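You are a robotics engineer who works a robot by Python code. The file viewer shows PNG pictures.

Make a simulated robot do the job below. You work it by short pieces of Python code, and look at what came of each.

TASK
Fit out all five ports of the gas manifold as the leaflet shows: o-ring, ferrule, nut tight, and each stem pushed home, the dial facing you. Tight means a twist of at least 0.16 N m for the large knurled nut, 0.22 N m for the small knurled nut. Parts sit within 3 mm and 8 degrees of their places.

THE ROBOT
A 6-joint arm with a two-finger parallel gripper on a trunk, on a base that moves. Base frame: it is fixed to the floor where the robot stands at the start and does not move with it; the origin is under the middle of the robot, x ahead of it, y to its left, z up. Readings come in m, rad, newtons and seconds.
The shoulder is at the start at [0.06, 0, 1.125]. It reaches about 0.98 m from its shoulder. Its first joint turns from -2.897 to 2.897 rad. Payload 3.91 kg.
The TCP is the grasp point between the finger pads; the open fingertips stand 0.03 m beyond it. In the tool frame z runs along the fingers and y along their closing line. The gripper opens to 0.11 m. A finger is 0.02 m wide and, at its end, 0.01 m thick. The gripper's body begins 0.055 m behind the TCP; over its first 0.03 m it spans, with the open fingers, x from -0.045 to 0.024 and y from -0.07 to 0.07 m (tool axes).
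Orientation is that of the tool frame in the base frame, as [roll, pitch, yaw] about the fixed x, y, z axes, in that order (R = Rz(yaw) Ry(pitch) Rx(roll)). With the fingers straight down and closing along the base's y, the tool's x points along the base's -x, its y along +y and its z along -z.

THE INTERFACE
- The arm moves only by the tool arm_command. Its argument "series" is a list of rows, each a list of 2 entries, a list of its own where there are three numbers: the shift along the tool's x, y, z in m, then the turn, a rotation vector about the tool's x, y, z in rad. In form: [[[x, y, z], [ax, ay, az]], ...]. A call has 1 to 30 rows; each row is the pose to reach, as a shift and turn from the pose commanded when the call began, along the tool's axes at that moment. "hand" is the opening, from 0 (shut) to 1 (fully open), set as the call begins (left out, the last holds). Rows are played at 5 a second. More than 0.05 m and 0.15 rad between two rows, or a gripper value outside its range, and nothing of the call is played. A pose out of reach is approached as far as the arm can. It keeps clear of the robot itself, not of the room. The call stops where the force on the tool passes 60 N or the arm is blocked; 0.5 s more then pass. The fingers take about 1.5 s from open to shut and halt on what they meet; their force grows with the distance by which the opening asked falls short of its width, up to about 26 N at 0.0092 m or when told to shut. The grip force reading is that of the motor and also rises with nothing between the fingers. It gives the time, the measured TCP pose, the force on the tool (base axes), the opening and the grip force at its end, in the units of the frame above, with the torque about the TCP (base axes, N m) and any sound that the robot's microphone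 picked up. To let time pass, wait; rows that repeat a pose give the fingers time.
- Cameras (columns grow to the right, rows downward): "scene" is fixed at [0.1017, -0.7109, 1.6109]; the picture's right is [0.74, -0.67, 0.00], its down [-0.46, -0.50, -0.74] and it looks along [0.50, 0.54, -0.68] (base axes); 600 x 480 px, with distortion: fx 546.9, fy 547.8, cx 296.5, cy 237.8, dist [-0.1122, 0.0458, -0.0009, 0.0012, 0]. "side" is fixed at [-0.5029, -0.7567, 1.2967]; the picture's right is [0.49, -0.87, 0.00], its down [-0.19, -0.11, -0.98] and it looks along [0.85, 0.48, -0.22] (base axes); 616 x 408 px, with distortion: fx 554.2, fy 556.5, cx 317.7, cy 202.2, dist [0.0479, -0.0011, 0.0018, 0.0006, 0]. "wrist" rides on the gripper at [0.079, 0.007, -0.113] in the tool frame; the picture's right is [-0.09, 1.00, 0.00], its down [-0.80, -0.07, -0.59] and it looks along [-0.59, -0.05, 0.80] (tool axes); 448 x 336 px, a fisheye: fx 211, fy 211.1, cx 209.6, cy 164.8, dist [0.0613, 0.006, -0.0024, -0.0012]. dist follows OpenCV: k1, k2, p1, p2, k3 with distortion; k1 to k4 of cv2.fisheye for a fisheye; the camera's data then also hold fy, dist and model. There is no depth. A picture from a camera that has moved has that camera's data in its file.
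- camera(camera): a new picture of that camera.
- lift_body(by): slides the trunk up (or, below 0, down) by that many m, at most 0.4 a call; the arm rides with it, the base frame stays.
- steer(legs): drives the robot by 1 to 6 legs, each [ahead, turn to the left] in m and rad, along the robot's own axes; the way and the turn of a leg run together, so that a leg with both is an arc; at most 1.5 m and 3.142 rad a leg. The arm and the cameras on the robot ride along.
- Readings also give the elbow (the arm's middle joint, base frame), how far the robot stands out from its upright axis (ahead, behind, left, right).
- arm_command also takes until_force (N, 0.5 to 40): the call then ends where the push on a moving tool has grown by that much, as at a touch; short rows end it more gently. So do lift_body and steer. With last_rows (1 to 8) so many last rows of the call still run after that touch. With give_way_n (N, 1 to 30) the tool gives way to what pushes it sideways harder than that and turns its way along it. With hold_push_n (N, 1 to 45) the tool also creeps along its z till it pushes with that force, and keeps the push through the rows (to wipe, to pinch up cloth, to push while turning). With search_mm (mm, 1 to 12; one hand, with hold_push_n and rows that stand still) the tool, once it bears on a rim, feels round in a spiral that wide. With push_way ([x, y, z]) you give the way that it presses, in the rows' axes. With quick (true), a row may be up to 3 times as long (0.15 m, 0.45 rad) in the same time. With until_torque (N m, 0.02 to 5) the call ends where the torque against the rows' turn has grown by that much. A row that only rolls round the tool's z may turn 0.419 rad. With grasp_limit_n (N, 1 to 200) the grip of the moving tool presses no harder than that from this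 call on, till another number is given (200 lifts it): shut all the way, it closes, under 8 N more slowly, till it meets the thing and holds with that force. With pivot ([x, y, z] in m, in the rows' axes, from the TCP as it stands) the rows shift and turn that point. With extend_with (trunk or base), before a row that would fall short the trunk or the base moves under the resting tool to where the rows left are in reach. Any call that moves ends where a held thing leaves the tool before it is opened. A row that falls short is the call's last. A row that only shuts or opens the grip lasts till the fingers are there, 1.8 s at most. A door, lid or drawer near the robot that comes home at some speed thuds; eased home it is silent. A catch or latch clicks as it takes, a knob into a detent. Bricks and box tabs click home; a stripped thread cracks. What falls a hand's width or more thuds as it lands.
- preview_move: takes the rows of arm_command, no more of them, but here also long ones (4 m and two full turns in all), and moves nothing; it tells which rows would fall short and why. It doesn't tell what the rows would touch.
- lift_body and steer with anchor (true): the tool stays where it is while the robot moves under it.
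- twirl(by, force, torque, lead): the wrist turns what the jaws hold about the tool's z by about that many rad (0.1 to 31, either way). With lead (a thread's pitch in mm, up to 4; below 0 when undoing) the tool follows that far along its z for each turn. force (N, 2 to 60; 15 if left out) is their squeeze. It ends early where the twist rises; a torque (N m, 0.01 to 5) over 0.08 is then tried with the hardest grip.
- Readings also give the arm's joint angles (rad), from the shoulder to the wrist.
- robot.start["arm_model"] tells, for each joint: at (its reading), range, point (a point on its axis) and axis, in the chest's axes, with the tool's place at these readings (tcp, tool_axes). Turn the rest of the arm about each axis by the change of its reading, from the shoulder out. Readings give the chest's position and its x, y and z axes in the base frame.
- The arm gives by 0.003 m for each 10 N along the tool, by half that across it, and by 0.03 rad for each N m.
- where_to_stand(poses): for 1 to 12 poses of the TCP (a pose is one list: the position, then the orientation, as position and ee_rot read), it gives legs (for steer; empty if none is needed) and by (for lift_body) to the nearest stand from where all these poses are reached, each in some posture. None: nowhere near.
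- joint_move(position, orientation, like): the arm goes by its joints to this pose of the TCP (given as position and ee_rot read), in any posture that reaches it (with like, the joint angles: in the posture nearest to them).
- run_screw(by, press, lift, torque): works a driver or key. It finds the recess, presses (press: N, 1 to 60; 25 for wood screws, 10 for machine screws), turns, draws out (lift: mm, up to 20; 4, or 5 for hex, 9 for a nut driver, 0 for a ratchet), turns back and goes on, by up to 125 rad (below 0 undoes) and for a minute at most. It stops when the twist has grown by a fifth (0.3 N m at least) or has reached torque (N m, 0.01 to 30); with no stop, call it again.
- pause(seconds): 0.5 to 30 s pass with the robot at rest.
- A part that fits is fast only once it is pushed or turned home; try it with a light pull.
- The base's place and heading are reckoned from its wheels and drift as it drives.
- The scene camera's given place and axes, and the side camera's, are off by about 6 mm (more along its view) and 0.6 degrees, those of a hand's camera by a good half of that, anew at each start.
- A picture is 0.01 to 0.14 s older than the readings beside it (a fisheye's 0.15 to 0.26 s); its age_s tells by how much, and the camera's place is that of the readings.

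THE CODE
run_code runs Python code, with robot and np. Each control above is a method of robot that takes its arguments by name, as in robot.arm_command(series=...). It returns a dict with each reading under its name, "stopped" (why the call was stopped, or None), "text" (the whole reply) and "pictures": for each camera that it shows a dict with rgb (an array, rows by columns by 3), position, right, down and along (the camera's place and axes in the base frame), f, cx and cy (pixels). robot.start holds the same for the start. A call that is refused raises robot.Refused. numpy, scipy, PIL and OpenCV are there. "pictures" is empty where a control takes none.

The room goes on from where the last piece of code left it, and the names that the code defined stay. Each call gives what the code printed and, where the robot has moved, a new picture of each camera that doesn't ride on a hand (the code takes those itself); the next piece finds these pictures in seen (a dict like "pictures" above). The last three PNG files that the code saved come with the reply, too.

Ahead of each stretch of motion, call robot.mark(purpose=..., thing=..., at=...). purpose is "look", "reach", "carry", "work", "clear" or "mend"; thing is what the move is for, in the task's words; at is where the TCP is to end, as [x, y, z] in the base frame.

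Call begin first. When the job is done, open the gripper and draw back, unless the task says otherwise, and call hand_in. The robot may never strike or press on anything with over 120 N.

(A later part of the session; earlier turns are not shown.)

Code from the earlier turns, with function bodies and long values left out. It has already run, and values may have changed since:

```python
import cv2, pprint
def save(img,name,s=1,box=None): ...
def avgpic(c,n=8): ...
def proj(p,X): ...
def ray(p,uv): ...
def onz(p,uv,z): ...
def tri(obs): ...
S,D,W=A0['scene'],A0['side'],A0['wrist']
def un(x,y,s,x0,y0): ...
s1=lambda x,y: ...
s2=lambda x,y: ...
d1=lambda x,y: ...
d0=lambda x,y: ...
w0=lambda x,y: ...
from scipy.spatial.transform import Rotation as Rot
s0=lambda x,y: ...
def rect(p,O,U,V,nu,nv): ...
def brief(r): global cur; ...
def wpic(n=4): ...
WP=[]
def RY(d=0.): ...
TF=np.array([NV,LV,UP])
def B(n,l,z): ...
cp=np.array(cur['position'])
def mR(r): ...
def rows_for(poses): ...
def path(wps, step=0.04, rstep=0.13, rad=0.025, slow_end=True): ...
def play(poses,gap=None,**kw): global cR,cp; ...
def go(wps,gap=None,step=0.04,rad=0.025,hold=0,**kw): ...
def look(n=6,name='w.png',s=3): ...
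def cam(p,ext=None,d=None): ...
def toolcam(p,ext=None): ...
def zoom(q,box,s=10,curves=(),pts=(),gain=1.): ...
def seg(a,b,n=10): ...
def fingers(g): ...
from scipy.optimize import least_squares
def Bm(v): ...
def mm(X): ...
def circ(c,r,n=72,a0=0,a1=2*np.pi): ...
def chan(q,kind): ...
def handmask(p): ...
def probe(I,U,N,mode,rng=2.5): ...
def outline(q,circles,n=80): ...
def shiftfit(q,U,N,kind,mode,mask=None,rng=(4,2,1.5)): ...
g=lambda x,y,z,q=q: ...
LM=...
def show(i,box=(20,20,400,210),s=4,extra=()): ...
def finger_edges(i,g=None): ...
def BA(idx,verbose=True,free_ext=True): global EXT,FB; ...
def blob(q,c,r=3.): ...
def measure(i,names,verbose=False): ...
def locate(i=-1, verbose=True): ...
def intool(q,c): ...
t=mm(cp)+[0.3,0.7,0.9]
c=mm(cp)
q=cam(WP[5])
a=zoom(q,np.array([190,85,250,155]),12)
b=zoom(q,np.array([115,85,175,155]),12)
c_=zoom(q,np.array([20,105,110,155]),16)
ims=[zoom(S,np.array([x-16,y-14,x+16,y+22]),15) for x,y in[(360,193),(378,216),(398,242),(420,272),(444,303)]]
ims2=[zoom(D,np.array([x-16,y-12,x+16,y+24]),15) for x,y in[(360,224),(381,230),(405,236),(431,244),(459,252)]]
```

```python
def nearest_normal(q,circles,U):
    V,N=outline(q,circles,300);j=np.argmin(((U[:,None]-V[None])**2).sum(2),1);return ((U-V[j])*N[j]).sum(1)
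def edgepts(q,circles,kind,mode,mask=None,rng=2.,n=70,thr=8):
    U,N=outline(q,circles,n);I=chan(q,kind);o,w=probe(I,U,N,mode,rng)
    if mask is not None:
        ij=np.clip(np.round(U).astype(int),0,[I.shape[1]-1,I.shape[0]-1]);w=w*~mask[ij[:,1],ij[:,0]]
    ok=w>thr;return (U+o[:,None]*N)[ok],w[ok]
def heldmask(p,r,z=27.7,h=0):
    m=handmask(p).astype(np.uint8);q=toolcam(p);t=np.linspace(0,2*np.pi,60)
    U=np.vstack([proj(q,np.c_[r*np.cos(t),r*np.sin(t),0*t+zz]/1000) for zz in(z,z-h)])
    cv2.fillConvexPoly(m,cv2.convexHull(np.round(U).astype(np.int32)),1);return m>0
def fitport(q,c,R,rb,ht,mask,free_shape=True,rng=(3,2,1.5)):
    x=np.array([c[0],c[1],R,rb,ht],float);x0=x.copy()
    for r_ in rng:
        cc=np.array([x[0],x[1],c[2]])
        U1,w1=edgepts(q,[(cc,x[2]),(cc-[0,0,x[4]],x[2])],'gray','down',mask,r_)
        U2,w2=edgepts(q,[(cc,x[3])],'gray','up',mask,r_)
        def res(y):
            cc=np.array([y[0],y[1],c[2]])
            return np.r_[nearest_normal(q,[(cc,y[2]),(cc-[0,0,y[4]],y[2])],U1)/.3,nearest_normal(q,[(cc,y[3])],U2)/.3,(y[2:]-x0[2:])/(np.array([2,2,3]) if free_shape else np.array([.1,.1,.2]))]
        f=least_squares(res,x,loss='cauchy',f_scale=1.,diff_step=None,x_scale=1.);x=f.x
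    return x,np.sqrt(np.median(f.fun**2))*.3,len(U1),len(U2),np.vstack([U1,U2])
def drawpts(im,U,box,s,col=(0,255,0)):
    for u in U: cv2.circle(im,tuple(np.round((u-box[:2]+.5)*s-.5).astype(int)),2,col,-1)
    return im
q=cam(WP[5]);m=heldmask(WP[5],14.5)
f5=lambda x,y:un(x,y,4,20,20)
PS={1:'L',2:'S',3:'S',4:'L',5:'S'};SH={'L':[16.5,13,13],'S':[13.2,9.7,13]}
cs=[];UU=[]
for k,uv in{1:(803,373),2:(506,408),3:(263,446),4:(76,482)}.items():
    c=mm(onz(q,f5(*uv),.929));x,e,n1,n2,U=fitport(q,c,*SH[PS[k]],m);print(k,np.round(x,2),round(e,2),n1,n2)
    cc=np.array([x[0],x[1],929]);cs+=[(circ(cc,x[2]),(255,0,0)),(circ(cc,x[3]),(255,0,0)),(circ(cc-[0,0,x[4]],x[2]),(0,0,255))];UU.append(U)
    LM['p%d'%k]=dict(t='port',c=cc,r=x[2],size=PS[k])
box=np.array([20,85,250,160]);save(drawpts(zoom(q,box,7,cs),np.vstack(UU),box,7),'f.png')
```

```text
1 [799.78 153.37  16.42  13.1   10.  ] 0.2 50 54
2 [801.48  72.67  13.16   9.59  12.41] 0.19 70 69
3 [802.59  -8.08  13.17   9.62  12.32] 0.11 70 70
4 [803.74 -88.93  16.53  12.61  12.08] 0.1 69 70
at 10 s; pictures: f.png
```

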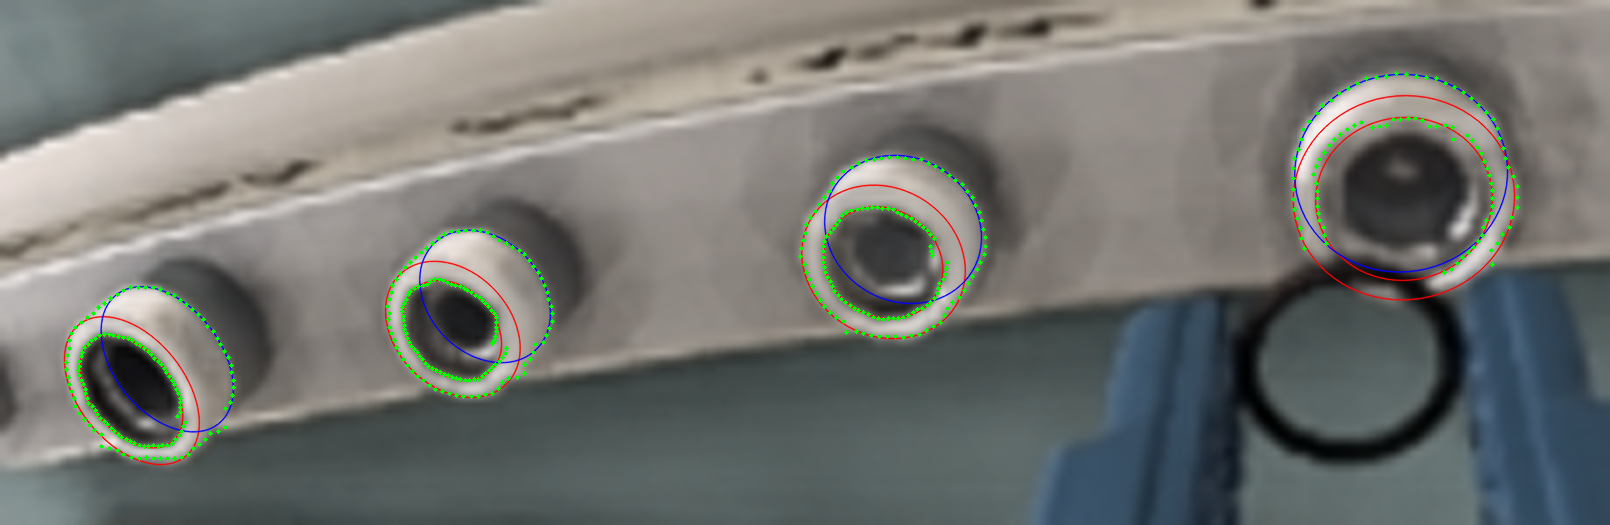

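```python
_cam=cam
def cam(p,ext=None,d=None):
    if not p.get('fixed'): return _cam(p,ext,d)
    d=p.get('d',np.zeros(6)) if d is None else d
    R=Rot.from_rotvec(TF.T@d[3:]).as_matrix();q=dict(p)
    C=np.array([p['right'],p['down'],p['along']]).T;u_,_,v_=np.linalg.svd(C);C=R@u_@v_
    q.update(position=p['position']+TF.T@d[:3],right=C[:,0],down=C[:,1],along=C[:,2]);return q
SH={'L':[16.35,12.8,12.2],'S':[13.05,9.55,12.2]}
def measure(i,names,verbose=False):
    p=WP[i];q=cam(p);fx=p.get('fixed');ob=p.setdefault('obs',{})
    m=np.zeros(p['rgb'].shape[:2],bool) if fx else (heldmask(p,*p['held']) if 'held' in p else handmask(p))
    ti=0 if fx else i
    names=[k for k in names if ti<LM[k].get('gone',9999) and ti>=LM[k].get('since',0)]
    for k in sorted(names,key=lambda k:LM[k]['t']=='blob'):
        L=LM[k];u=proj(q,Bm(L['c']))[0];ob.pop(k,None)
        if k in p.get('skip',()): continue
        if not(12<u[0]<m.shape[1]-28 and 8<u[1]<m.shape[0]-6) or m[int(u[1]),int(u[0])]: continue
        if L['t']=='blob':
            b=blob(q,L['c'])
            if b is not None: ob[k]=(b,0.3)
            continue
        if L['t']=='port':
            try: x,e,n1,n2,U=fitport(q,L['c'],*SH[L['size']],m,False,(2,1.5))
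            except Exception as ex: continue
            if n1+n2>80: ob[k]=(proj(q,Bm([x[0],x[1],L['c'][2]]))[0],0.2)
            if verbose: print(i,k,np.round(x,2),round(e,2),n1,n2)
            continue
        if L['t']=='ring': U,N=outline(q,[(L['c'],L['r'])]);res=shiftfit(q,U,N,'gray','dark',m,(2.5,1.5,1.5) if fx else (4,2,1.5))
        elif L['t']=='nut': U,N=outline(q,[(L['c'],L['r']),(L['c']-[0,0,L['h']],L['r'])]);res=shiftfit(q,U,N,'yellow','down',m)
        else: continue
        if res is None or res[2]<.6: continue
        ob[k]=(u+res[0][:2],0.1 if L['t']=='ring' else 0.25)
        sc=np.linalg.norm(Bm(L['c'])-q['position'])/q['f']*1000
        if verbose: print(i,k,np.round(res[0],2),'r',round(L['r']+res[0][2]*sc,2),round(res[1],2),round(res[2],2))
class PicList(list):
    def __getitem__(s,i): return FX[i] if isinstance(i,str) else list.__getitem__(s,i)
FX={}
for k,p in(('S',S),('D',D)):
    FX[k]=dict(p);FX[k].update(fixed=True,f32=p['rgb'].astype(np.float32),sig=np.array([10.]*3+[15.]*3))
WP=PicList(WP)
man={'S':{'nL1':s1(499,157),'nS1':s1(577,272),'nS2':s1(765,518),'nL2':s1(857,650),'nS3':s1(647,709),'rL1':s1(313,498),'rL2':s1(385,644),'rS2':s1(443,463),'sc1':s1(412,944),'sc5':s2(68,932),'sc2':s1(78,215),'sc3':s1(598,98),'sc4':s1(1028,768)},
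'D':{'nL1':d1(480,135),'nS1':d1(600,176),'nS2':d1(873,257),'nL2':d1(1007,297),'nS3':d1(853,340),'rL1':d1(455,307),'rL2':d1(583,360),'rS2':d1(548,299),'sc1':d1(730,503),'sc5':d1(980,590),'sc4':d1(1182,374)}}
for k in man:
    X=Bm(np.array([LM[n]['c'] for n in man[k]]));U=np.array(list(man[k].values()))
    f=least_squares(lambda d:np.r_[(proj(cam(FX[k],None,d/1000),X)-U).ravel()/.4,d/FX[k]['sig']],np.zeros(6));FX[k]['d']=f.x/1000;print(k,f.x.round(1),np.abs(f.fun[:-6]).max()*.4)
for k,(a,b) in {'p1':(s2(510,68),d0(150,462)),'p2':(s2(619,210),d0(257,496)),'p3':(s2(739,366),d0(378,527)),'p4':(s2(869,541),d0(505,564)),'p5':(s2(1019,733),d0(648,603))}.items():
    X=mm(tri([(cam(FX['S']),a),(cam(FX['D']),b)])[0]);print(k,X.round(1))
for k in range(1,5): LM['p%d'%k]['c']=mm(onz(cam(WP[5]),proj(cam(WP[5]),Bm(LM['p%d'%k]['c']))[0],.931))
LM['p5']=dict(t='port',c=2*LM['p4']['c']-LM['p3']['c'],r=13.1,size='S')
LM['ms1']=dict(t='blob',c=mm(onz(cam(WP[5]),f5(940,193),.868)));LM['ms2']=dict(t='blob',c=mm(onz(cam(WP[5]),f5(945,384),.868)))
WP[5]['held']=(14.5,)
FX['D']['skip']=['p1','p2','p3','p4','p5','ms1','ms2','sc6','sc3','sc2','nS2','nS3','nL1','nS1','rS1'];FX['S']['skip']=['ms2','sc6','rS1']
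WP[0]['skip']=['ms1','ms2','p1']
for i in(1,2,3,4): WP[i]['skip']=['ms1','ms2','p1','p2','p3','p4','p5']
WP[4]['skip']+=['rL1']
SAMEZ=[['sc1','sc2','sc3','sc4','sc5','sc6'],['rL1','rL2'],['rS1','rS2'],['p1','p2','p3','p4','p5'],['ms1','ms2']]
IDX=[0,1,2,3,4,5,'S','D']
for it in range(2):
    for i in IDX: measure(i,LM)
    BA(IDX,it==1)
```

```text
S [  0.5 -11.2   3.3   0.2 -13.8   5.7] 0.6437799117250336
D [ -4.4 -13.7  -1.1  -1.   -9.    7.3] 0.32928525223968563
p1 [801.9 156.  929.2]
p2 [804.3  77.4 926.7]
p3 [803.8  -6.  929. ]
p4 [803.5 -86.5 928.8]
p5 [ 805.  -167.1  929.3]
EXT [  77.89    4.44 -113.86 -481.44 -522.19 1602.08   -0.93] sd [0.46 0.31 1.02 2.34 2.15 1.83 0.21] cost 85.0 352
 pic 0 d [ 1.07 -0.11 -0.75 -2.43 -3.93 -1.92] 18 {'nS2': [-0.02, -0.54], 'sc2': [-0.36, 0.43], 'sc6': [0.11, 0.42]}
 pic 1 d [-0.31  0.53 -0.24  0.74  0.32 -0.89] 13 {}
 pic 2 d [0.47 0.19 1.58 0.32 0.07 0.7 ] 8 {}
 pic 3 d [-0.4  -0.33 -0.17  1.35  0.7   0.58] 7 {'sc1': [-0.09, 0.48]}
 pic 4 d [-0.42 -0.37 -0.58  1.18  0.76 -0.07] 6 {}
 pic 5 d [-0.17  0.18  0.71  0.9   1.66 -1.23] 10 {}
 pic S d [  1.61 -11.29   5.59   0.87  -8.21   2.91] 18 {'nL2': [0.23, 0.33], 'sc2': [0.17, 0.38], 'sc4': [0.36, 0.29]}
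 pic D d [ -0.3  -14.89  -4.11   8.41  -1.34   7.21] 6 {'rL1': [0.03, -0.97]}
  sc1 [538.97  -0.96 864.86]
  sc2 [536.41 325.39 864.88]
  sc3 [712.02 327.93 864.87]
  sc4 [714.86   0.73 864.88]
  sc5 [550.28 -91.21 864.88]
  sc6 [706.04 -89.99 864.88]
  rL1 [562.83 162.29 874.24]
  rL2 [563.61  97.9  874.35]
  rS1 [571.05  51.47 866.43]
  rS2 [605.38 171.72 866.44]
  nS3 [619.43  40.51 884.48]
  nL1 [662.63 284.64 885.41]
  nS1 [666.78 224.43 883.9 ]
  nS2 [677.14  99.34 885.48]
  nL2 [681.42  41.76 884.42]
  p1 [800.23 154.47 928.83]
  p2 [801.39  73.77 928.84]
  p3 [802.27  -6.93 928.84]
  p4 [803.07 -87.27 928.84]
  p5 [ 803.86 -167.77  928.84]
  ms1 [767.91 203.27 866.79]
  ms2 [833.04 204.48 866.79]
at 10 s; pictures: none, as the robot has not moved
```

```python
def tcirc(c,r,n=72):
    t=np.linspace(0,2*np.pi,n+1);return (np.array(c,float)+np.c_[r*np.cos(t),r*np.sin(t),0*t])/1000
def heldring(p,r,c,free_z=False):
    q=toolcam(p);I=chan(q,'gray');x=np.array([c[0],c[1],c[2],0,0.]);t=np.linspace(0,2*np.pi,60,endpoint=False)
    def pts(x): return (x[:3]+Rot.from_rotvec([x[3],x[4],0]).apply(np.c_[r*np.cos(t),r*np.sin(t),0*t]))/1000
    for rg in(3,2,1.5):
        U=proj(q,pts(x));T=np.roll(U,-1,0)-np.roll(U,1,0);N=np.c_[T[:,1],-T[:,0]];N/=np.linalg.norm(N,axis=1)[:,None]
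        o,w=probe(I,U,N,'dark',rg);V=U+o[:,None]*N;ok=(w>8)&(abs(np.sin(t))<.93)
        f=least_squares(lambda y:np.r_[((proj(q,pts(y))-V)*N).sum(1)[ok]/.2,(y[2]-c[2])/(3 if free_z else .01),y[3]/.03,y[4]/.3],x,loss='soft_l1');x=f.x
    return x
for i in(4,5): print(heldring(WP[i],11.15,[0,0,28]).round(2),heldring(WP[i],11.15,[0,0,28],True).round(2))
print(intool(cam(WP[4]),LM['rL1']['c']))
def portcurves(k):
    L=LM[k];R,rb,ht=SH[L['size']];return [(circ(L['c'],R),(255,0,0)),(circ(L['c'],rb),(255,0,0))]
t=LM['p1']['c']+[0,0,30+4]
go([(Bm(t+[0,0,25]),RY()),(Bm(t),RY())],step=0.02)
p=look(name=None);p['held']=(14.5,);q=locate();print(intool(q,LM['p1']['c']),heldring(p,11.15,[0,0,27.7]).round(2))
save(np.vstack([zoom(q,np.array([20,20,400,210]),3)[:,:1120],zoom(q,np.array([173,105,253,175]),14,portcurves('p1'))]),'f.png')
```

```text
[ 0.33  0.33 28.    0.09  0.02] [ 1.83  0.39 25.19  0.08  0.07]
[ 0.32  0.16 28.    0.08  0.  ] [ 1.4   0.21 25.96  0.07  0.04]
[-0.06486928  0.15798226 27.21377458]
clock:11.2 | position:[0.8021, -0.1457, 0.9617] | ee_rot:[3.14, -0.003, 2.767] | wrist_force:[1.6, -0.8, 0.5] | ft_torque:[-0.02, 0.04, 0.01] | finger_gap:0.0248 | gripper_force:9.0 | stopped:None
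   >> joints allow a turn about the tool's z of: [2.793, -3.142]
   bench cmd [800.2 154.5 962.8] meas-cmd [-0.1  1.8 -1.1] rot [-1.6  3.   2. ]
pic 6 cam in cmd tool [  77.6    8.5 -111.9] in meas tool [  77.8    6.7 -112.8] [-0.4821 -0.5237  1.5989]
 pic 6 d [1.25 0.68 0.39 0.83 0.91 0.69] ['nL2', 'p2', 'p3', 'sc3', 'sc4', 'ms1', 'ms2'] cost 9.8 TCP [801.48 155.15 963.22]
[ 1.21619854 -0.7122511  34.38722347] [ 0.31  0.29 27.7   0.08  0.02]
at 11 s; pictures: scene, side, f.png
```

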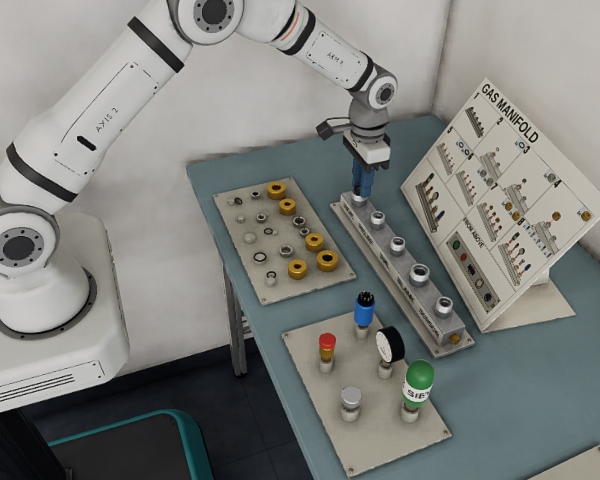

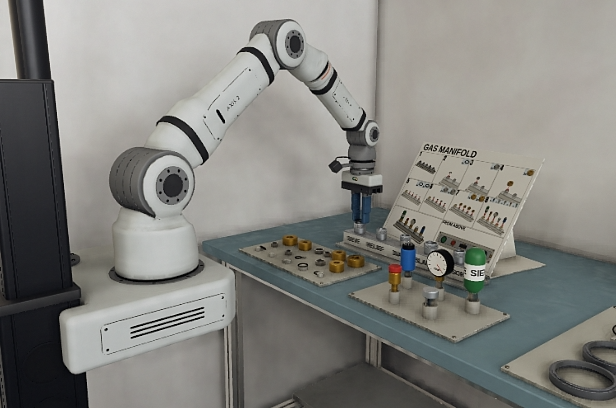

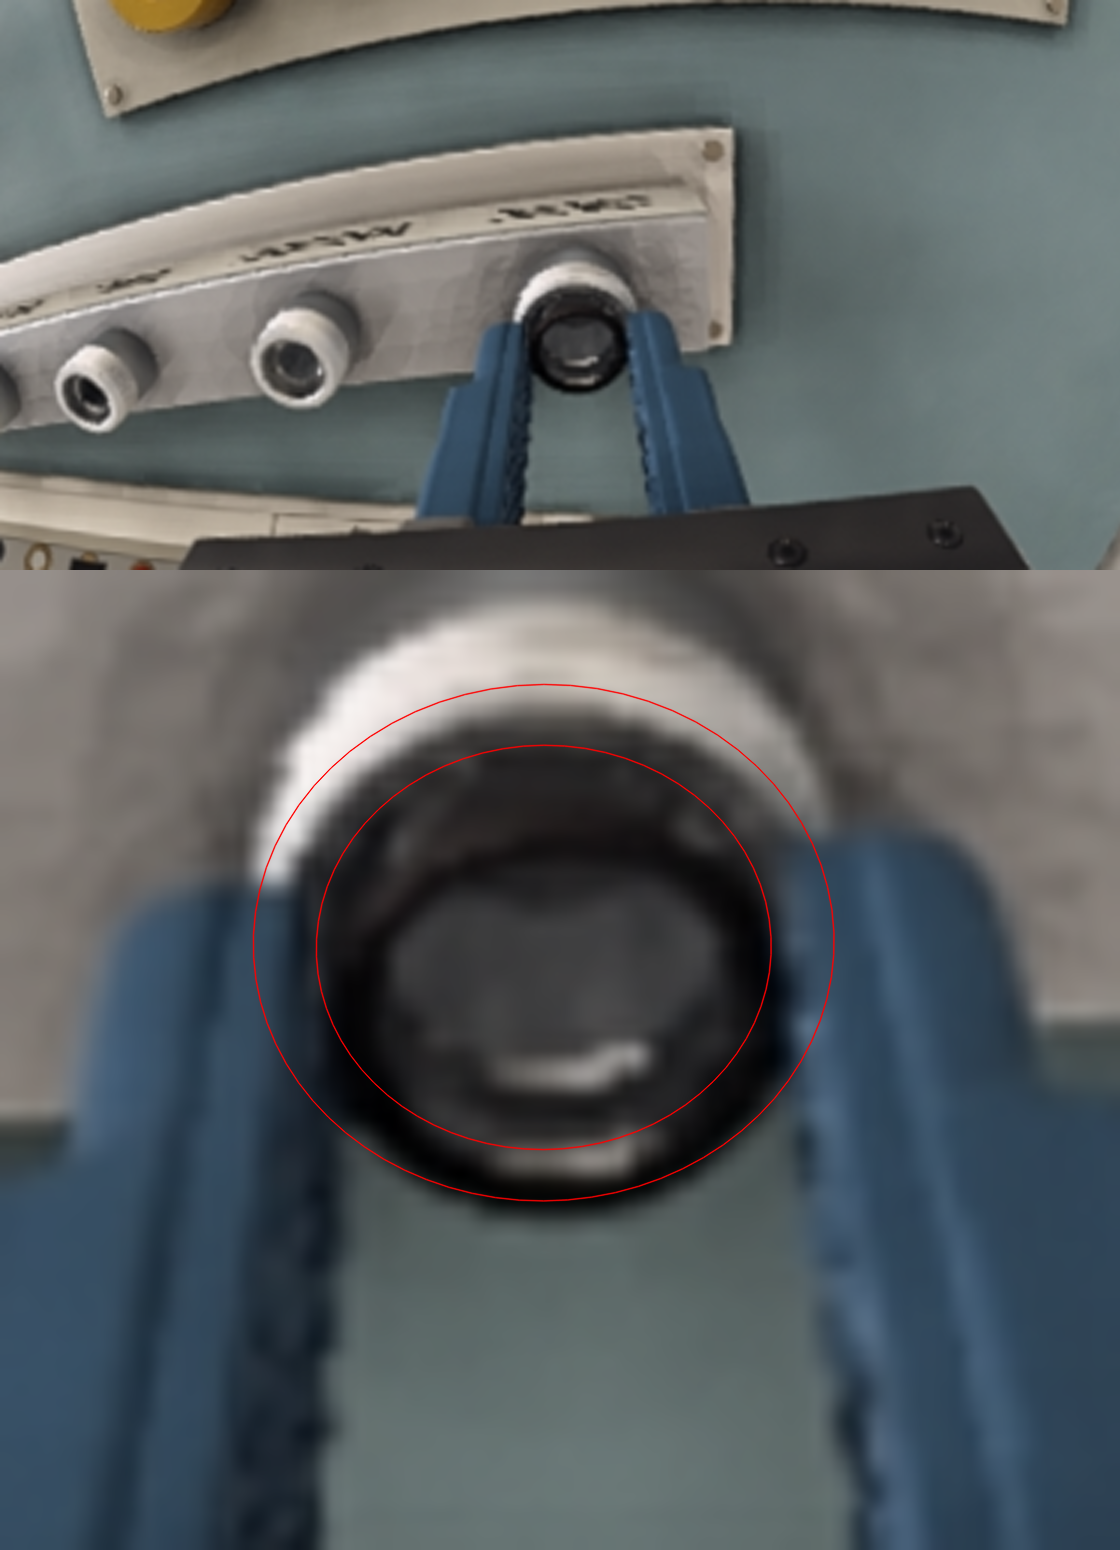

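```python
def tool_outline(q,c,r,n=70):
    t=np.linspace(0,2*np.pi,n,endpoint=False);U=proj(q,(np.array(c)+np.c_[r*np.cos(t),r*np.sin(t),0*t])/1000)
    T=np.roll(U,-1,0)-np.roll(U,1,0);N=np.c_[T[:,1],-T[:,0]];N/=np.linalg.norm(N,axis=1)[:,None];N*=np.sign(((U-U.mean(0))*N).sum(1))[:,None];return U,N
def heldflat(p,r,z):
    q=toolcam(p);c=np.array([0,0,z])
    for it in range(2):
        U,N=tool_outline(q,c,r);x,e,fr=shiftfit(q,U,N,'gray','dark',None,(2.5,1.5,1.5))
        c=onz(q,proj(q,c/1000)[0]+x[:2],z/1000)*1000
    return c.round(2),round(x[2],2),round(e,2)
for i in(3,4,5,6): print(i,heldflat(WP[i],11.15,27.2),intool(cam(WP[i]),LM['rL1']['c']).round(2) if i<5 else '')
q=toolcam(WP[5]);save(zoom(q,np.array([185,110,245,160]),18,[(tcirc([0.3,0.2,27.2],11.15),(255,0,0)),(tcirc([0.3,0.2,27.2],12.6),(255,255,0))],gain=1.6),'f.png')
IDX=[0,1,2,3,4,5,6,'S','D']
for i in IDX: measure(i,LM)
BA(IDX);print(intool(cam(WP[6]),LM['p1']['c']))
for i in(3,4,5,6): print(i,heldflat(WP[i],11.15,27.2),intool(cam(WP[i]),LM['rL1']['c']).round(2) if i<5 else '')
```

```text
3 (array([-0.64,  0.8 , 27.2 ]), np.float64(0.06), np.float64(0.21)) [-0.34  0.81 26.73]
4 (array([ 0.79,  0.06, 27.2 ]), np.float64(-0.1), np.float64(0.21)) [-0.06  0.16 27.21]
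5 (array([ 0.9 , -0.09, 27.2 ]), np.float64(0.11), np.float64(0.18)) 
6 (array([ 0.55,  0.04, 27.2 ]), np.float64(-0.14), np.float64(0.2)) 
EXT [  77.74    4.48 -113.97 -480.27 -521.47 1602.47   -0.93] sd [0.45 0.29 1.02 2.21 2.08 1.74 0.21] cost 86.7 364
 pic 0 d [ 1.09  0.01 -0.87 -2.41 -4.08 -1.98] 18 {'nS2': [-0.01, -0.55], 'sc2': [-0.39, 0.47]}
 pic 1 d [-0.29  0.54 -0.35  0.45  0.28 -1.13] 13 {'sc3': [-0.39, 0.14]}
 pic 2 d [0.4  0.13 1.56 0.25 0.11 0.51] 8 {}
 pic 3 d [-0.52 -0.39 -0.14  1.28  0.7   0.31] 7 {'sc1': [-0.09, 0.44]}
 pic 4 d [-0.55 -0.43 -0.56  1.06  0.68 -0.29] 6 {}
 pic 5 d [-0.57 -0.12  0.5   0.81  1.53 -1.28] 10 {'ms1': [-0.39, 0.38]}
 pic 6 d [0.68 0.36 0.3  0.61 0.41 0.85] 7 {}
 pic S d [ 0.93 -9.81  5.02  0.47 -8.52  2.29] 18 {'sc4': [0.31, 0.32]}
 pic D d [ -0.36 -16.2  -14.18  17.38  -3.54   6.7 ] 5 {'rL2': [-0.02, 0.64]}
  sc1 [538.68  -0.83 865.13]
  sc2 [536.28 325.1  865.14]
  sc3 [711.28 327.18 865.13]
  sc4 [714.24   0.86 865.14]
  sc5 [549.92 -91.02 865.14]
  sc6 [705.46 -89.81 865.14]
  rL1 [562.57 162.23 874.53]
  rL2 [563.32  97.94 874.65]
  rS1 [570.79  51.49 866.6 ]
  rS2 [605.1  171.62 866.6 ]
  nS3 [619.06  40.59 884.7 ]
  nL1 [662.29 284.36 885.58]
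  nS1 [666.44 224.25 884.1 ]
  nS2 [676.76  99.32 885.61]
  nL2 [680.81  41.77 885.1 ]
  p1 [799.47 154.15 929.15]
  p2 [800.63  73.65 929.16]
  p3 [801.55  -6.94 929.17]
  p4 [802.31 -87.09 929.16]
  p5 [ 803.06 -167.47  929.16]
  ms1 [767.52 202.31 867.6 ]
  ms2 [832.12 204.27 867.6 ]
[ 1.43224993 -0.69899427 33.97773149]
3 (array([-0.65,  0.8 , 27.2 ]), np.float64(0.06), np.float64(0.2)) [-0.19  0.81 26.47]
4 (array([ 0.97, -0.  , 27.2 ]), np.float64(0.05), np.float64(0.2)) [ 0.07  0.16 26.94]
5 (array([ 0.9 , -0.08, 27.2 ]), np.float64(0.11), np.float64(0.17)) 
6 (array([ 0.53,  0.02, 27.2 ]), np.float64(-0.15), np.float64(0.19))
at 11 s; pictures: f.png
```

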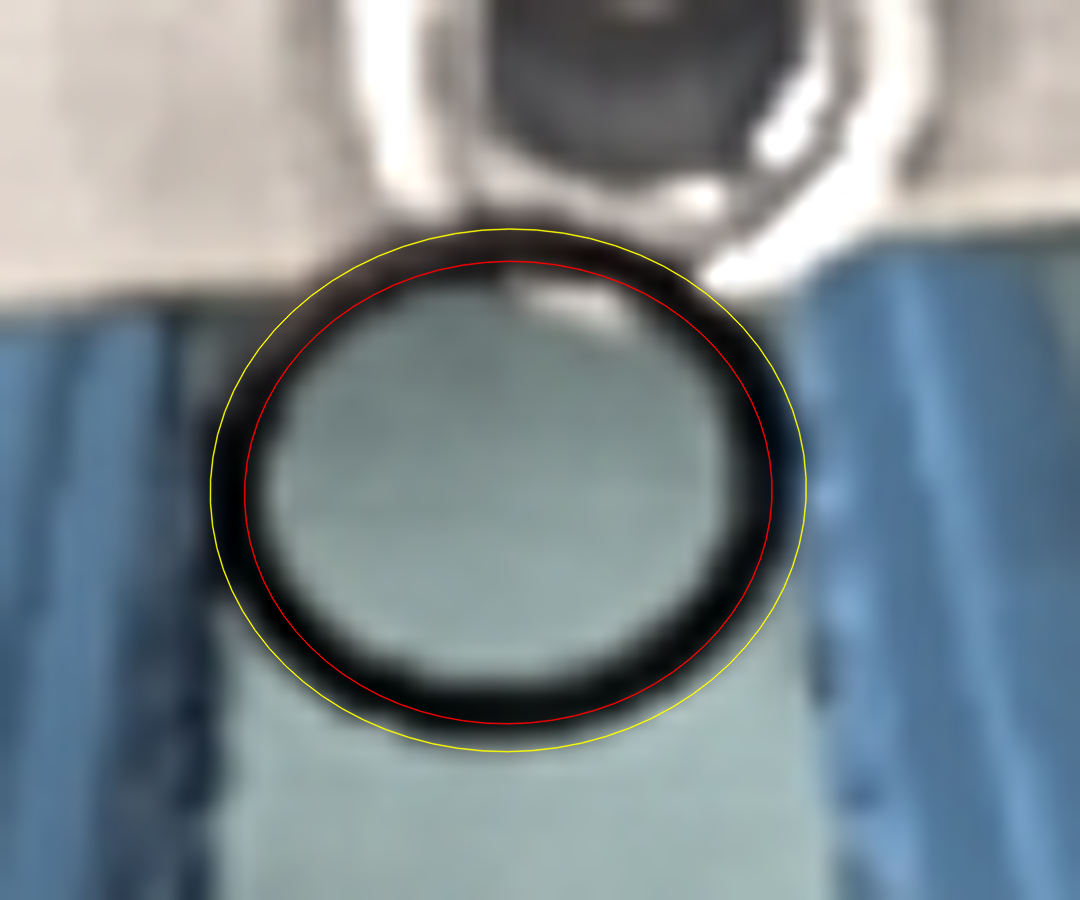

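```python
c=mm(cp)+[-0.5,-0.7,0]
play([(Bm(c-[0,0,z]),RY()) for z in(1,2,3,3.7,4.4,5.1,5.8,6.5,7.2)],until_force=2.5)
p=look(name=None);p['held']=(14.5,);p['sig']=np.array([1.5]*3+[2.]*3);q=locate();print(intool(q,LM['p1']['c']),heldflat(p,11.15,27.0))
save(zoom(q,np.array([173,105,253,175]),14,portcurves('p1'),gain=1.5),'f.png')
```

```text
clock:12.8 | position:[0.8017, -0.1479, 0.9601] | ee_rot:[3.14, -0.001, 2.767] | wrist_force:[0.2, -0.2, 1.7] | ft_torque:[-0.01, -0.04, 0.0] | finger_gap:0.0248 | gripper_force:10.0 | stopped:stopped in row 5: the force on the tool changed by as much as was asked; the commanded pose now lies on the row's line, as far along as the tool got
   >> joints allow a turn about the tool's z of: [2.793, -3.142] / stopped in row 5: the force on the tool changed by as much as was asked; the commanded pose now lies on the row's line, as far along as the tool got
   (cmd pose now unknown: resync)
   bench cmd [800.5 154.1 960.1] meas-cmd [0. 0. 0.] rot [-1.6  1.   2. ]
pic 7 cam in cmd tool [  79.3    7.6 -112.8] in meas tool [  79.4    7.6 -112.7] [-0.482  -0.5252  1.6012]
 pic 7 d [0.13 0.17 0.98 0.11 0.05 0.87] ['nL2', 'p2', 'p3', 'sc3', 'sc4', 'ms1', 'ms2'] cost 3.8 TCP [800.66 154.26 961.08]
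[ 1.19144583 -0.11805725 31.92318422] (array([ 1.13,  0.07, 27.  ]), np.float64(0.1), np.float64(0.2))
at 13 s; pictures: scene, side, f.png
```

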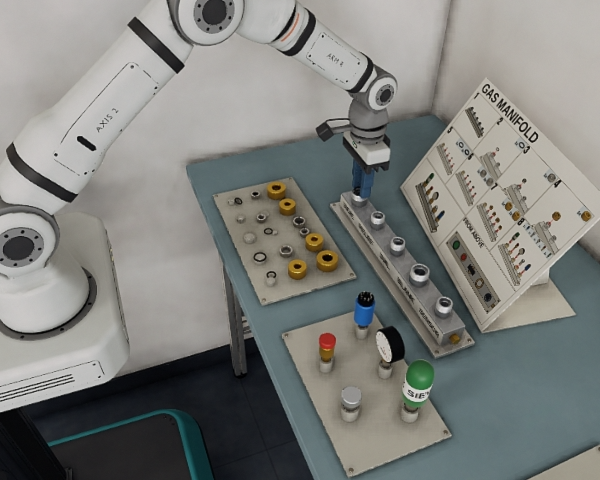

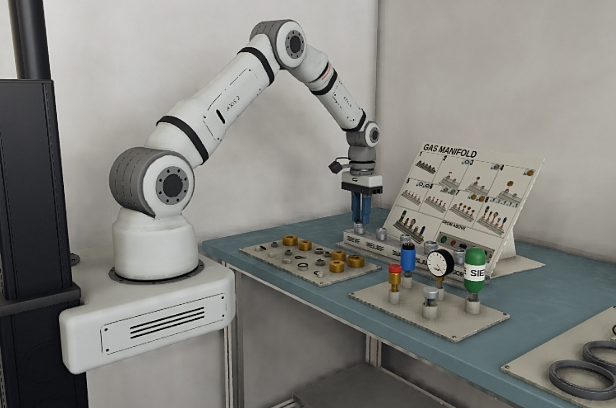

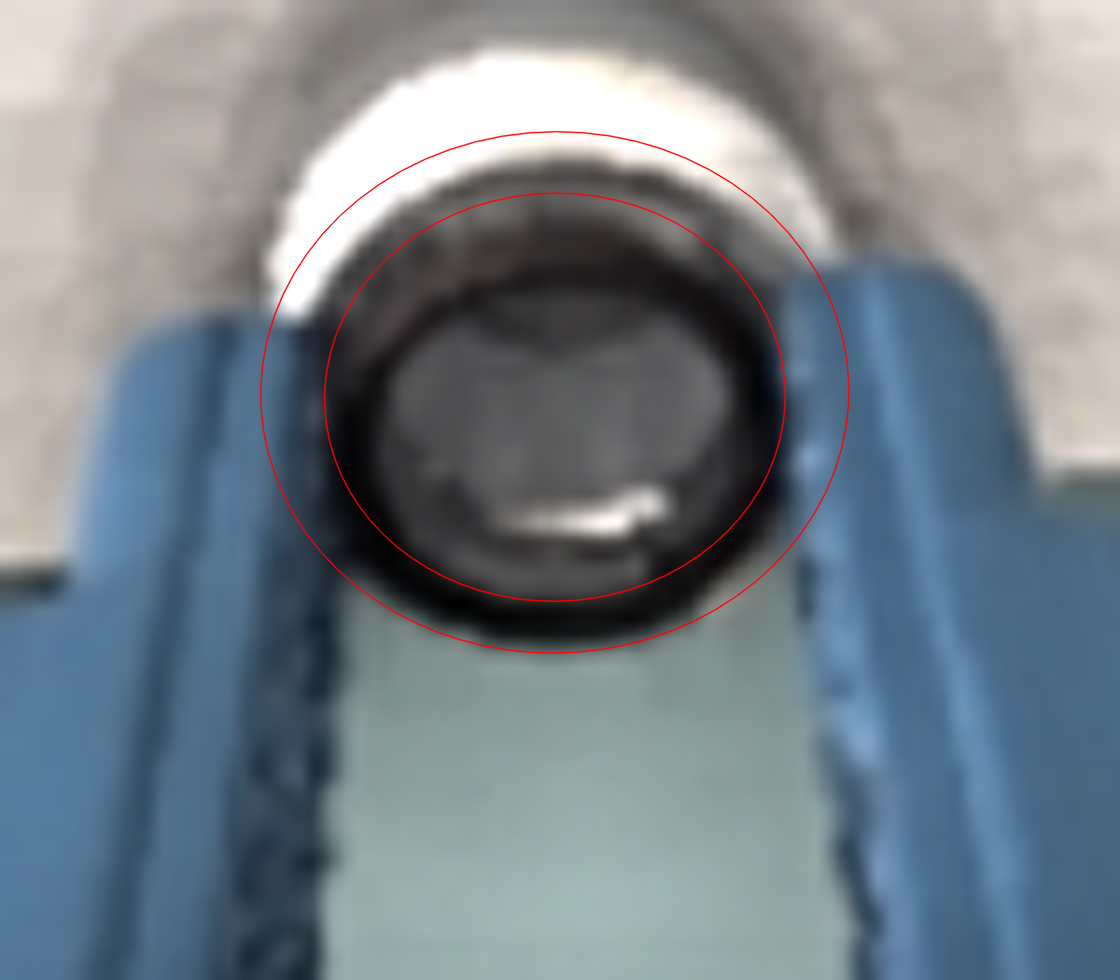

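```python
cp=Bm([799.7,153.8,960.0]);WP[7]['cp']=cp.copy();locate(7)
robot.mark(purpose='clear',thing='large o-ring',at=Bm([799.7,153.8,1010]).tolist())
c=mm(cp)
play([(Bm(c+[0,0,z]),RY()) for z in(0.3,0.3,0.3,0.3,4,18,38,50)],gap=0.036)
p=look(name=None);q=locate()
L=LM['p1'];save(np.hstack([zoom(q,np.array([185,85,245,155]),12,gain=1.4),zoom(q,np.array([185,85,245,155]),12,portcurves('p1')+[(circ(L['c']-[0,0,5],11.15),(0,255,0))],gain=1.4)]),'f.png')
```

```text
pic 7 d [0.95 0.45 1.07 0.16 0.01 0.94] ['nL2', 'p2', 'p3', 'sc3', 'sc4', 'ms1', 'ms2'] cost 4.0 TCP [800.65 154.25 961.07]
clock:15.2 | position:[0.8013, -0.147, 1.0093] | ee_rot:[3.14, -0.001, 2.767] | wrist_force:[0.4, -0.6, 0.1] | ft_torque:[-0.02, 0.0, 0.01] | finger_gap:0.0354 | gripper_force:0.0 | stopped:None
   >> joints allow a turn about the tool's z of: [2.793, -3.142]
   bench cmd [ 799.7  153.8 1010. ] meas-cmd [ 0.1  1.  -0.7] rot [-1.6  1.   2. ]
pic 8 cam in cmd tool [  78.2    7.4 -111.6] in meas tool [  78.4    6.5 -112.2] [-0.4819 -0.5252  1.5999]
 pic 8 d [ 1.38 -0.36 -0.21  1.28 -1.29 -1.88] ['nL2', 'p1', 'p2', 'p3', 'p4', 'sc3', 'sc4', 'sc6', 'ms1', 'ms2'] cost 11.9 TCP [ 801.08  153.44 1009.79]
at 15 s; pictures: scene, side, f.png
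```

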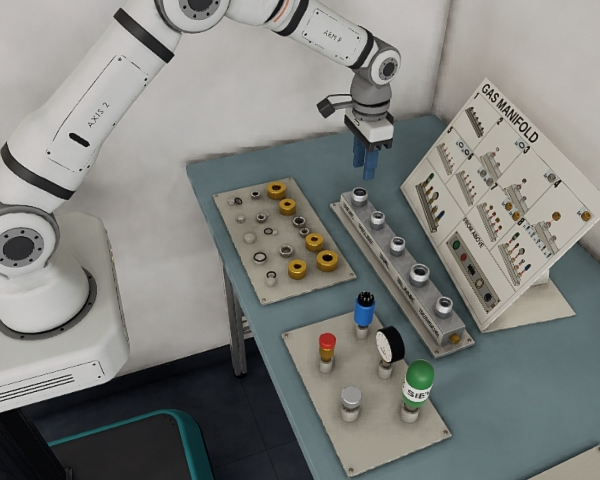

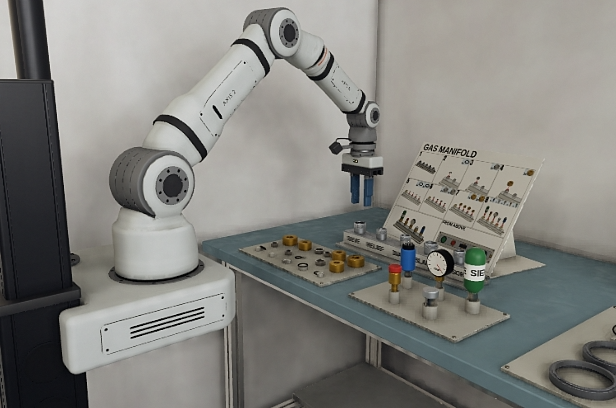

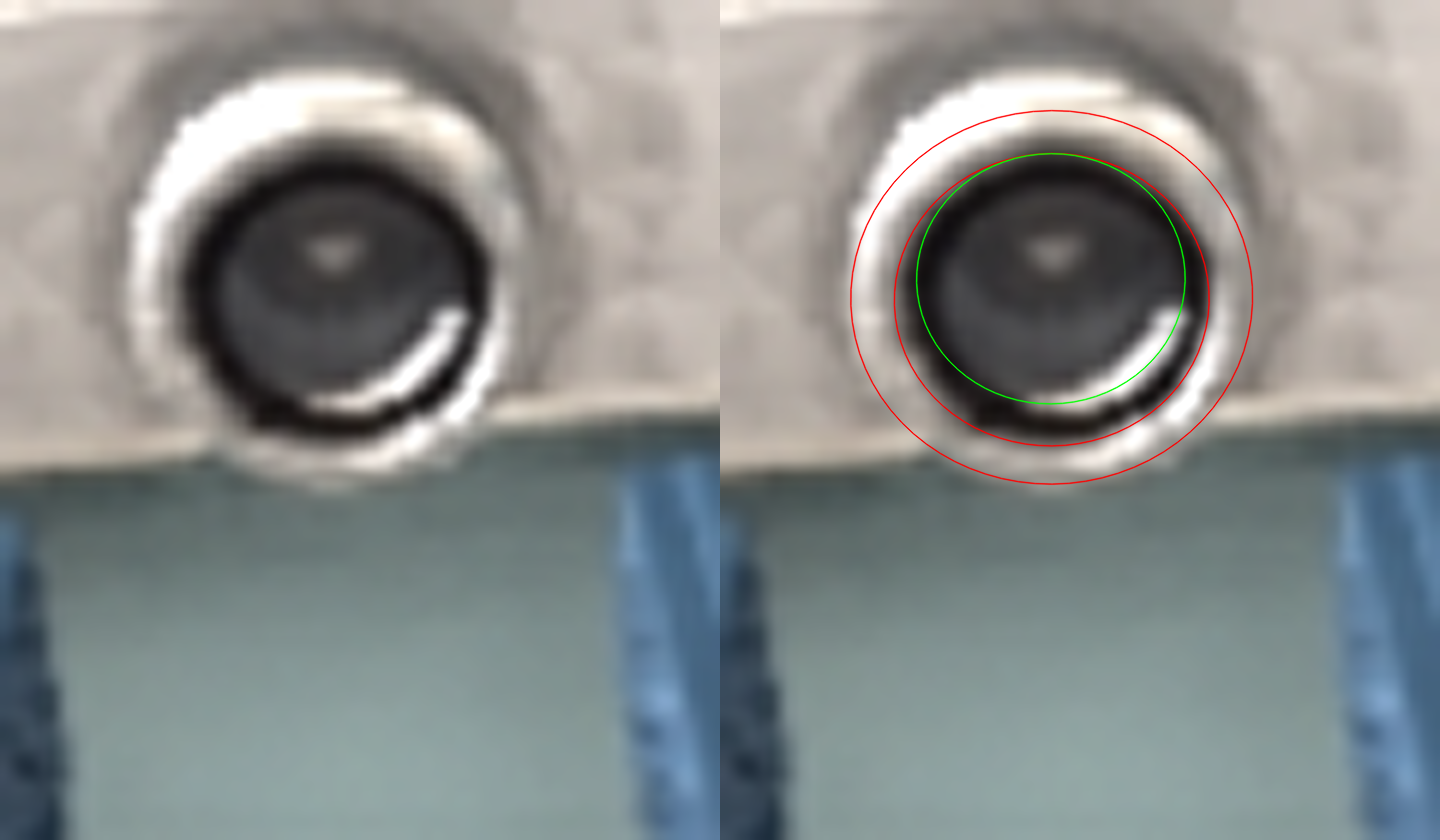

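```python
def scenepic(k='S',n=4):
    c={'S':'scene','D':'side'}[k];im=np.mean([robot.camera(camera=c)['pictures'][c]['rgb'].astype(np.float32) for i in range(n)],axis=0)
    q=cam(FX[k]);q['f32']=im;q['rgb']=np.clip(im+.5,0,255).astype(np.uint8);return q
def crop(q,c,half=20,s=14,curves=(),gain=1.3):
    u=np.round(proj(q,Bm(c))[0]).astype(int);box=np.array([u[0]-half,u[1]-half,u[0]+half,u[1]+half]);H,W_=q['rgb'].shape[:2]
    box[[0,2]]+=max(0,-box[0])-max(0,box[2]-W_);box[[1,3]]+=max(0,-box[1])-max(0,box[3]-H)
    return zoom(q,box,s,curves,gain=gain)
Sn=scenepic();S0=cam(FX['S']);L=LM['p1']
r1=np.hstack([crop(S0,L['c'],12,20),crop(Sn,L['c'],12,20),crop(Sn,L['c'],12,20,[(circ(L['c']-[0,0,2],11.15),(0,255,0)),(circ(L['c']-[0,0,5],11.15),(255,255,0))]+portcurves('p1'))])
q5=cam(WP[5]);q8=cam(WP[8])
def sh(k,d,r): return [(circ(LM[k]['c']-[0,0,d],r),(0,255,0))]
r2=np.hstack([crop(q5,LM['p4']['c'],15,16,sh('p4',5,9.8)+portcurves('p4')),crop(q5,LM['p3']['c'],15,16,sh('p3',5,6.6)+portcurves('p3')),crop(cam(WP[7]),LM['p2']['c'],20,12,sh('p2',5,6.6)+portcurves('p2'))])
r3=np.hstack([crop(S0,LM['p4']['c'],12,20,sh('p4',5,9.8)+portcurves('p4')),crop(q5,LM['p1']['c'],20,12,sh('p1',5,9.8)+portcurves('p1')),crop(q8,LM['p1']['c'],20,12,sh('p1',5,9.8)+portcurves('p1'))])
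save(np.vstack([r1,r2,r3]),'f.png')
U,N=outline(q8,[(L['c']-[0,0,2],11.15)]);x=shiftfit(q8,U,N,'gray','dark',None,(2,1.5,1.5));print(x)
u=proj(q8,Bm(L['c']-[0,0,2]))[0]+x[0][:2]
for z in(0,2,4): print(z,mm(onz(q8,u,(L['c'][2]-z)/1000))-L['c'])
```

```text
(array([ 0.83958836,  0.75882722, -0.12481335]), np.float64(0.11594493616285495), np.float64(0.7875))
0 [0.09290891 0.78372258 0.        ]
2 [ 0.87800848  0.75293926 -2.        ]
4 [ 1.66310805  0.72215593 -4.        ]
at 15 s; pictures: f.png
```

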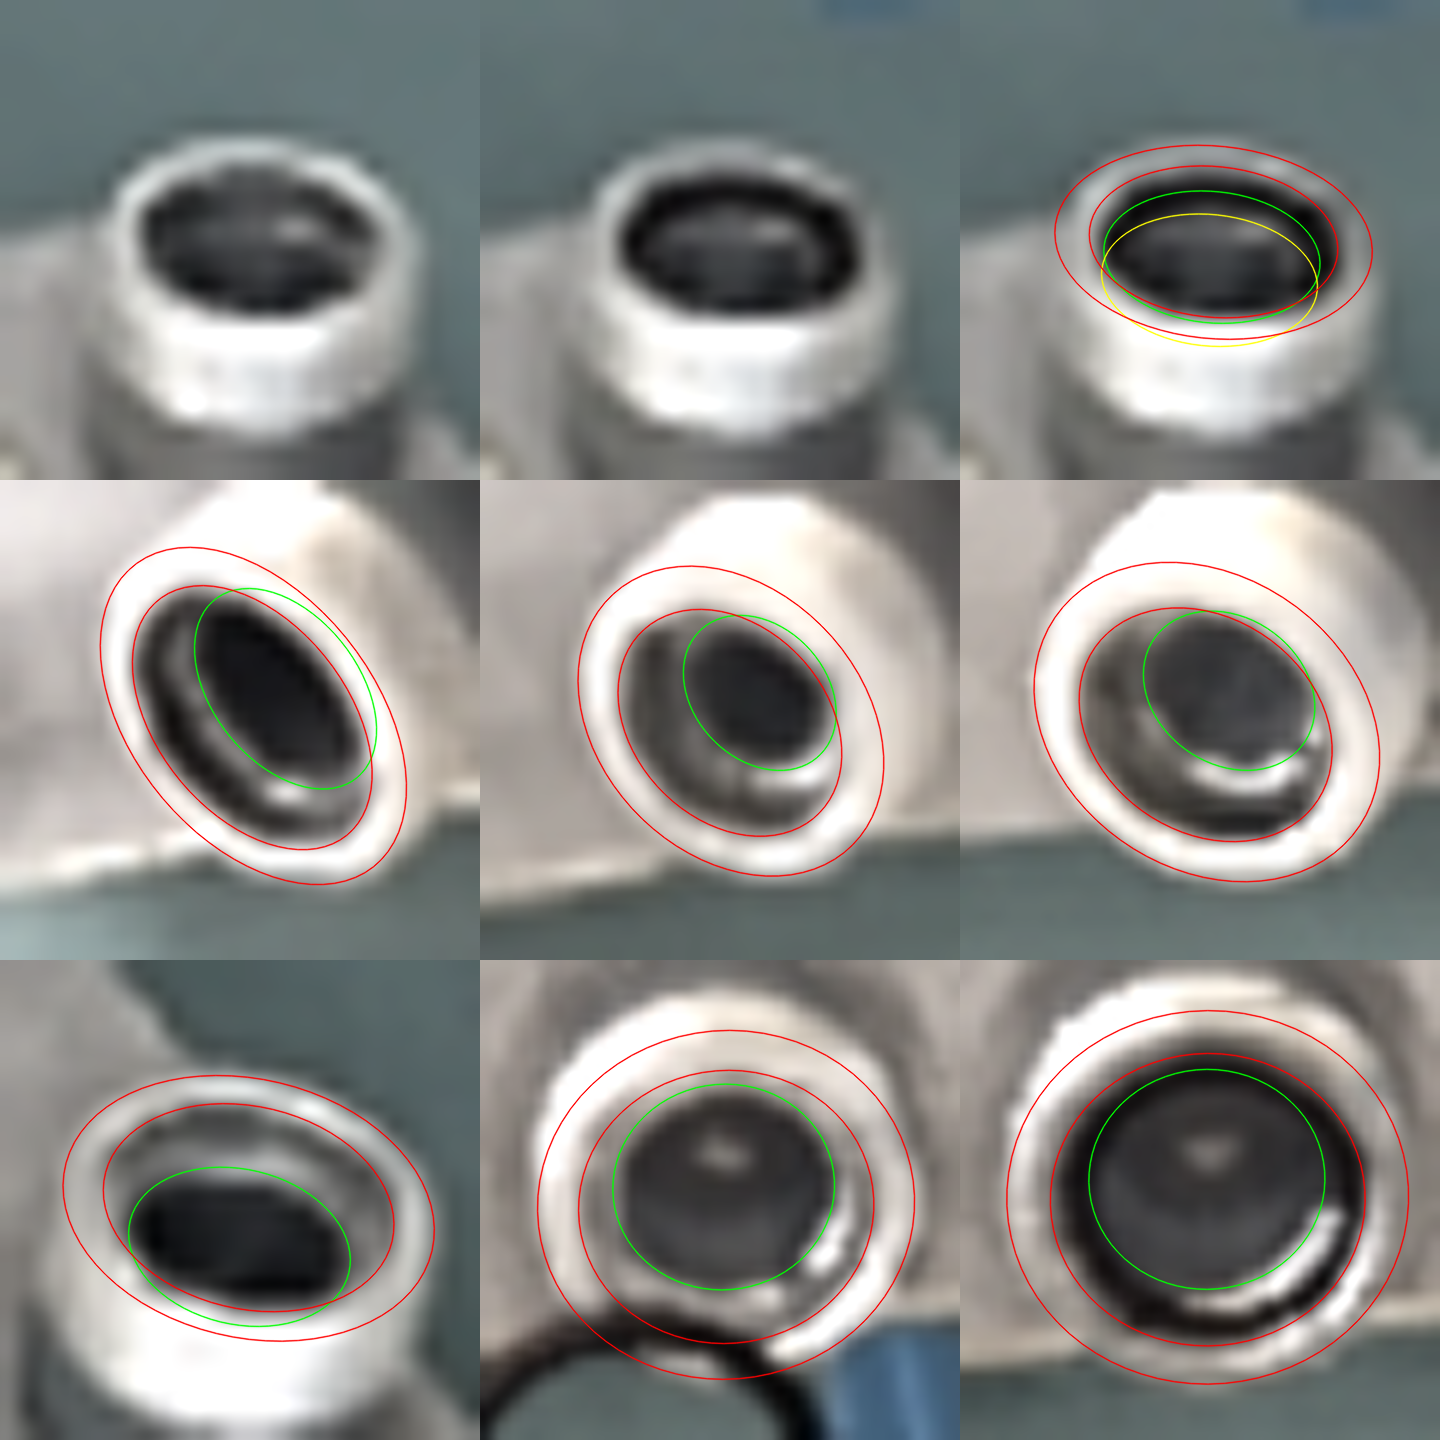

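```python
q0=cam(WP[0]);q1=cam(WP[1]);S0=cam(FX['S']);D0=cam(FX['D'])
G={'fL2':[(q0,w0(826,254)),(S0,s1(568,598))],'fL1':[(q1,w0(696,490)),(S0,s1(658,393)),(q0,w0(925,330))],'fS1':[(q1,w0(935,377)),(S0,s1(352,203)),(cam(WP[2]),w0(985,475))],'fS2':[(q1,w0(775,358)),(S0,s1(394,366)),(q0,w0(990,232))],'fS3':[(q1,w0(630,494)),(S0,s1(695,466)),(q0,w0(878,330))]}
for k,o in G.items():
    X,e=tri(o);print(k,mm(X).round(1),e);LM[k]=dict(t='ferrule',c=mm(X),r=12.3 if 'L' in k else 9)
t=LM['fL2']['c']
robot.mark(purpose='reach',thing='large ferrule',at=Bm(t+[0,0,26]).tolist())
go([(Bm([690,120,1000]),RY()),(Bm([t[0],t[1],950]),RY())],gap=0.04,rad=0.05)
p=look(name=None);q=locate()
save(np.vstack([show(-1,(20,20,380,200),4),np.hstack([crop(q,LM[k]['c'],20,12) for k in('fL2','fL1','fS3')])]),'f.png')
```

```text
fL2 [617.5  98.3 873.5] [array([-0. ,  0.1]), array([-0.1,  0. ])]
fL1 [672.3 171.6 873.7] [array([0.1, 0. ]), array([-0.3,  0.1]), array([-0.1,  0.3])]
fS1 [615.6 291.9 873.5] [array([ 0.1, -0. ]), array([ 0. , -0.1]), array([-0.2, -0.1])]
fS2 [602.6 210.9 873.4] [array([0.2, 0.7]), array([-0.2,  0.2]), array([-0.1, -0.2])]
fS3 [671.1 137.3 873.9] [array([-0.1, -0.2]), array([-0.1,  0. ]), array([0.1, 0.2])]
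clock:17.0 | position:[0.6102, -0.1323, 0.949] | ee_rot:[3.14, -0.001, 2.767] | wrist_force:[-0.1, 0.8, -0.7] | ft_torque:[-0.01, -0.02, -0.03] | finger_gap:0.0401 | gripper_force:0.1 | stopped:None
   >> joints allow a turn about the tool's z of: [2.793, -3.142]
   bench cmd [617.5  98.3 950. ] meas-cmd [-1.   0.6 -1. ] rot [-1.6  1.   2. ]
pic 9 cam in cmd tool [  79.1    7.8 -110.8] in meas tool [  78.3    7.2 -111.7] [-0.4825 -0.5249  1.5979]
 pic 9 d [ 0.66 -0.52 -0.73 -0.92  0.23 -2.83] ['rL2', 'rS1', 'rS2', 'nS3', 'nL1', 'nS1', 'nS2', 'sc1', 'sc2', 'sc3', 'sc5', 'sc6'] cost 20.4 TCP [618.14  97.74 949.27]
at 17 s; pictures: scene, side, f.png
```

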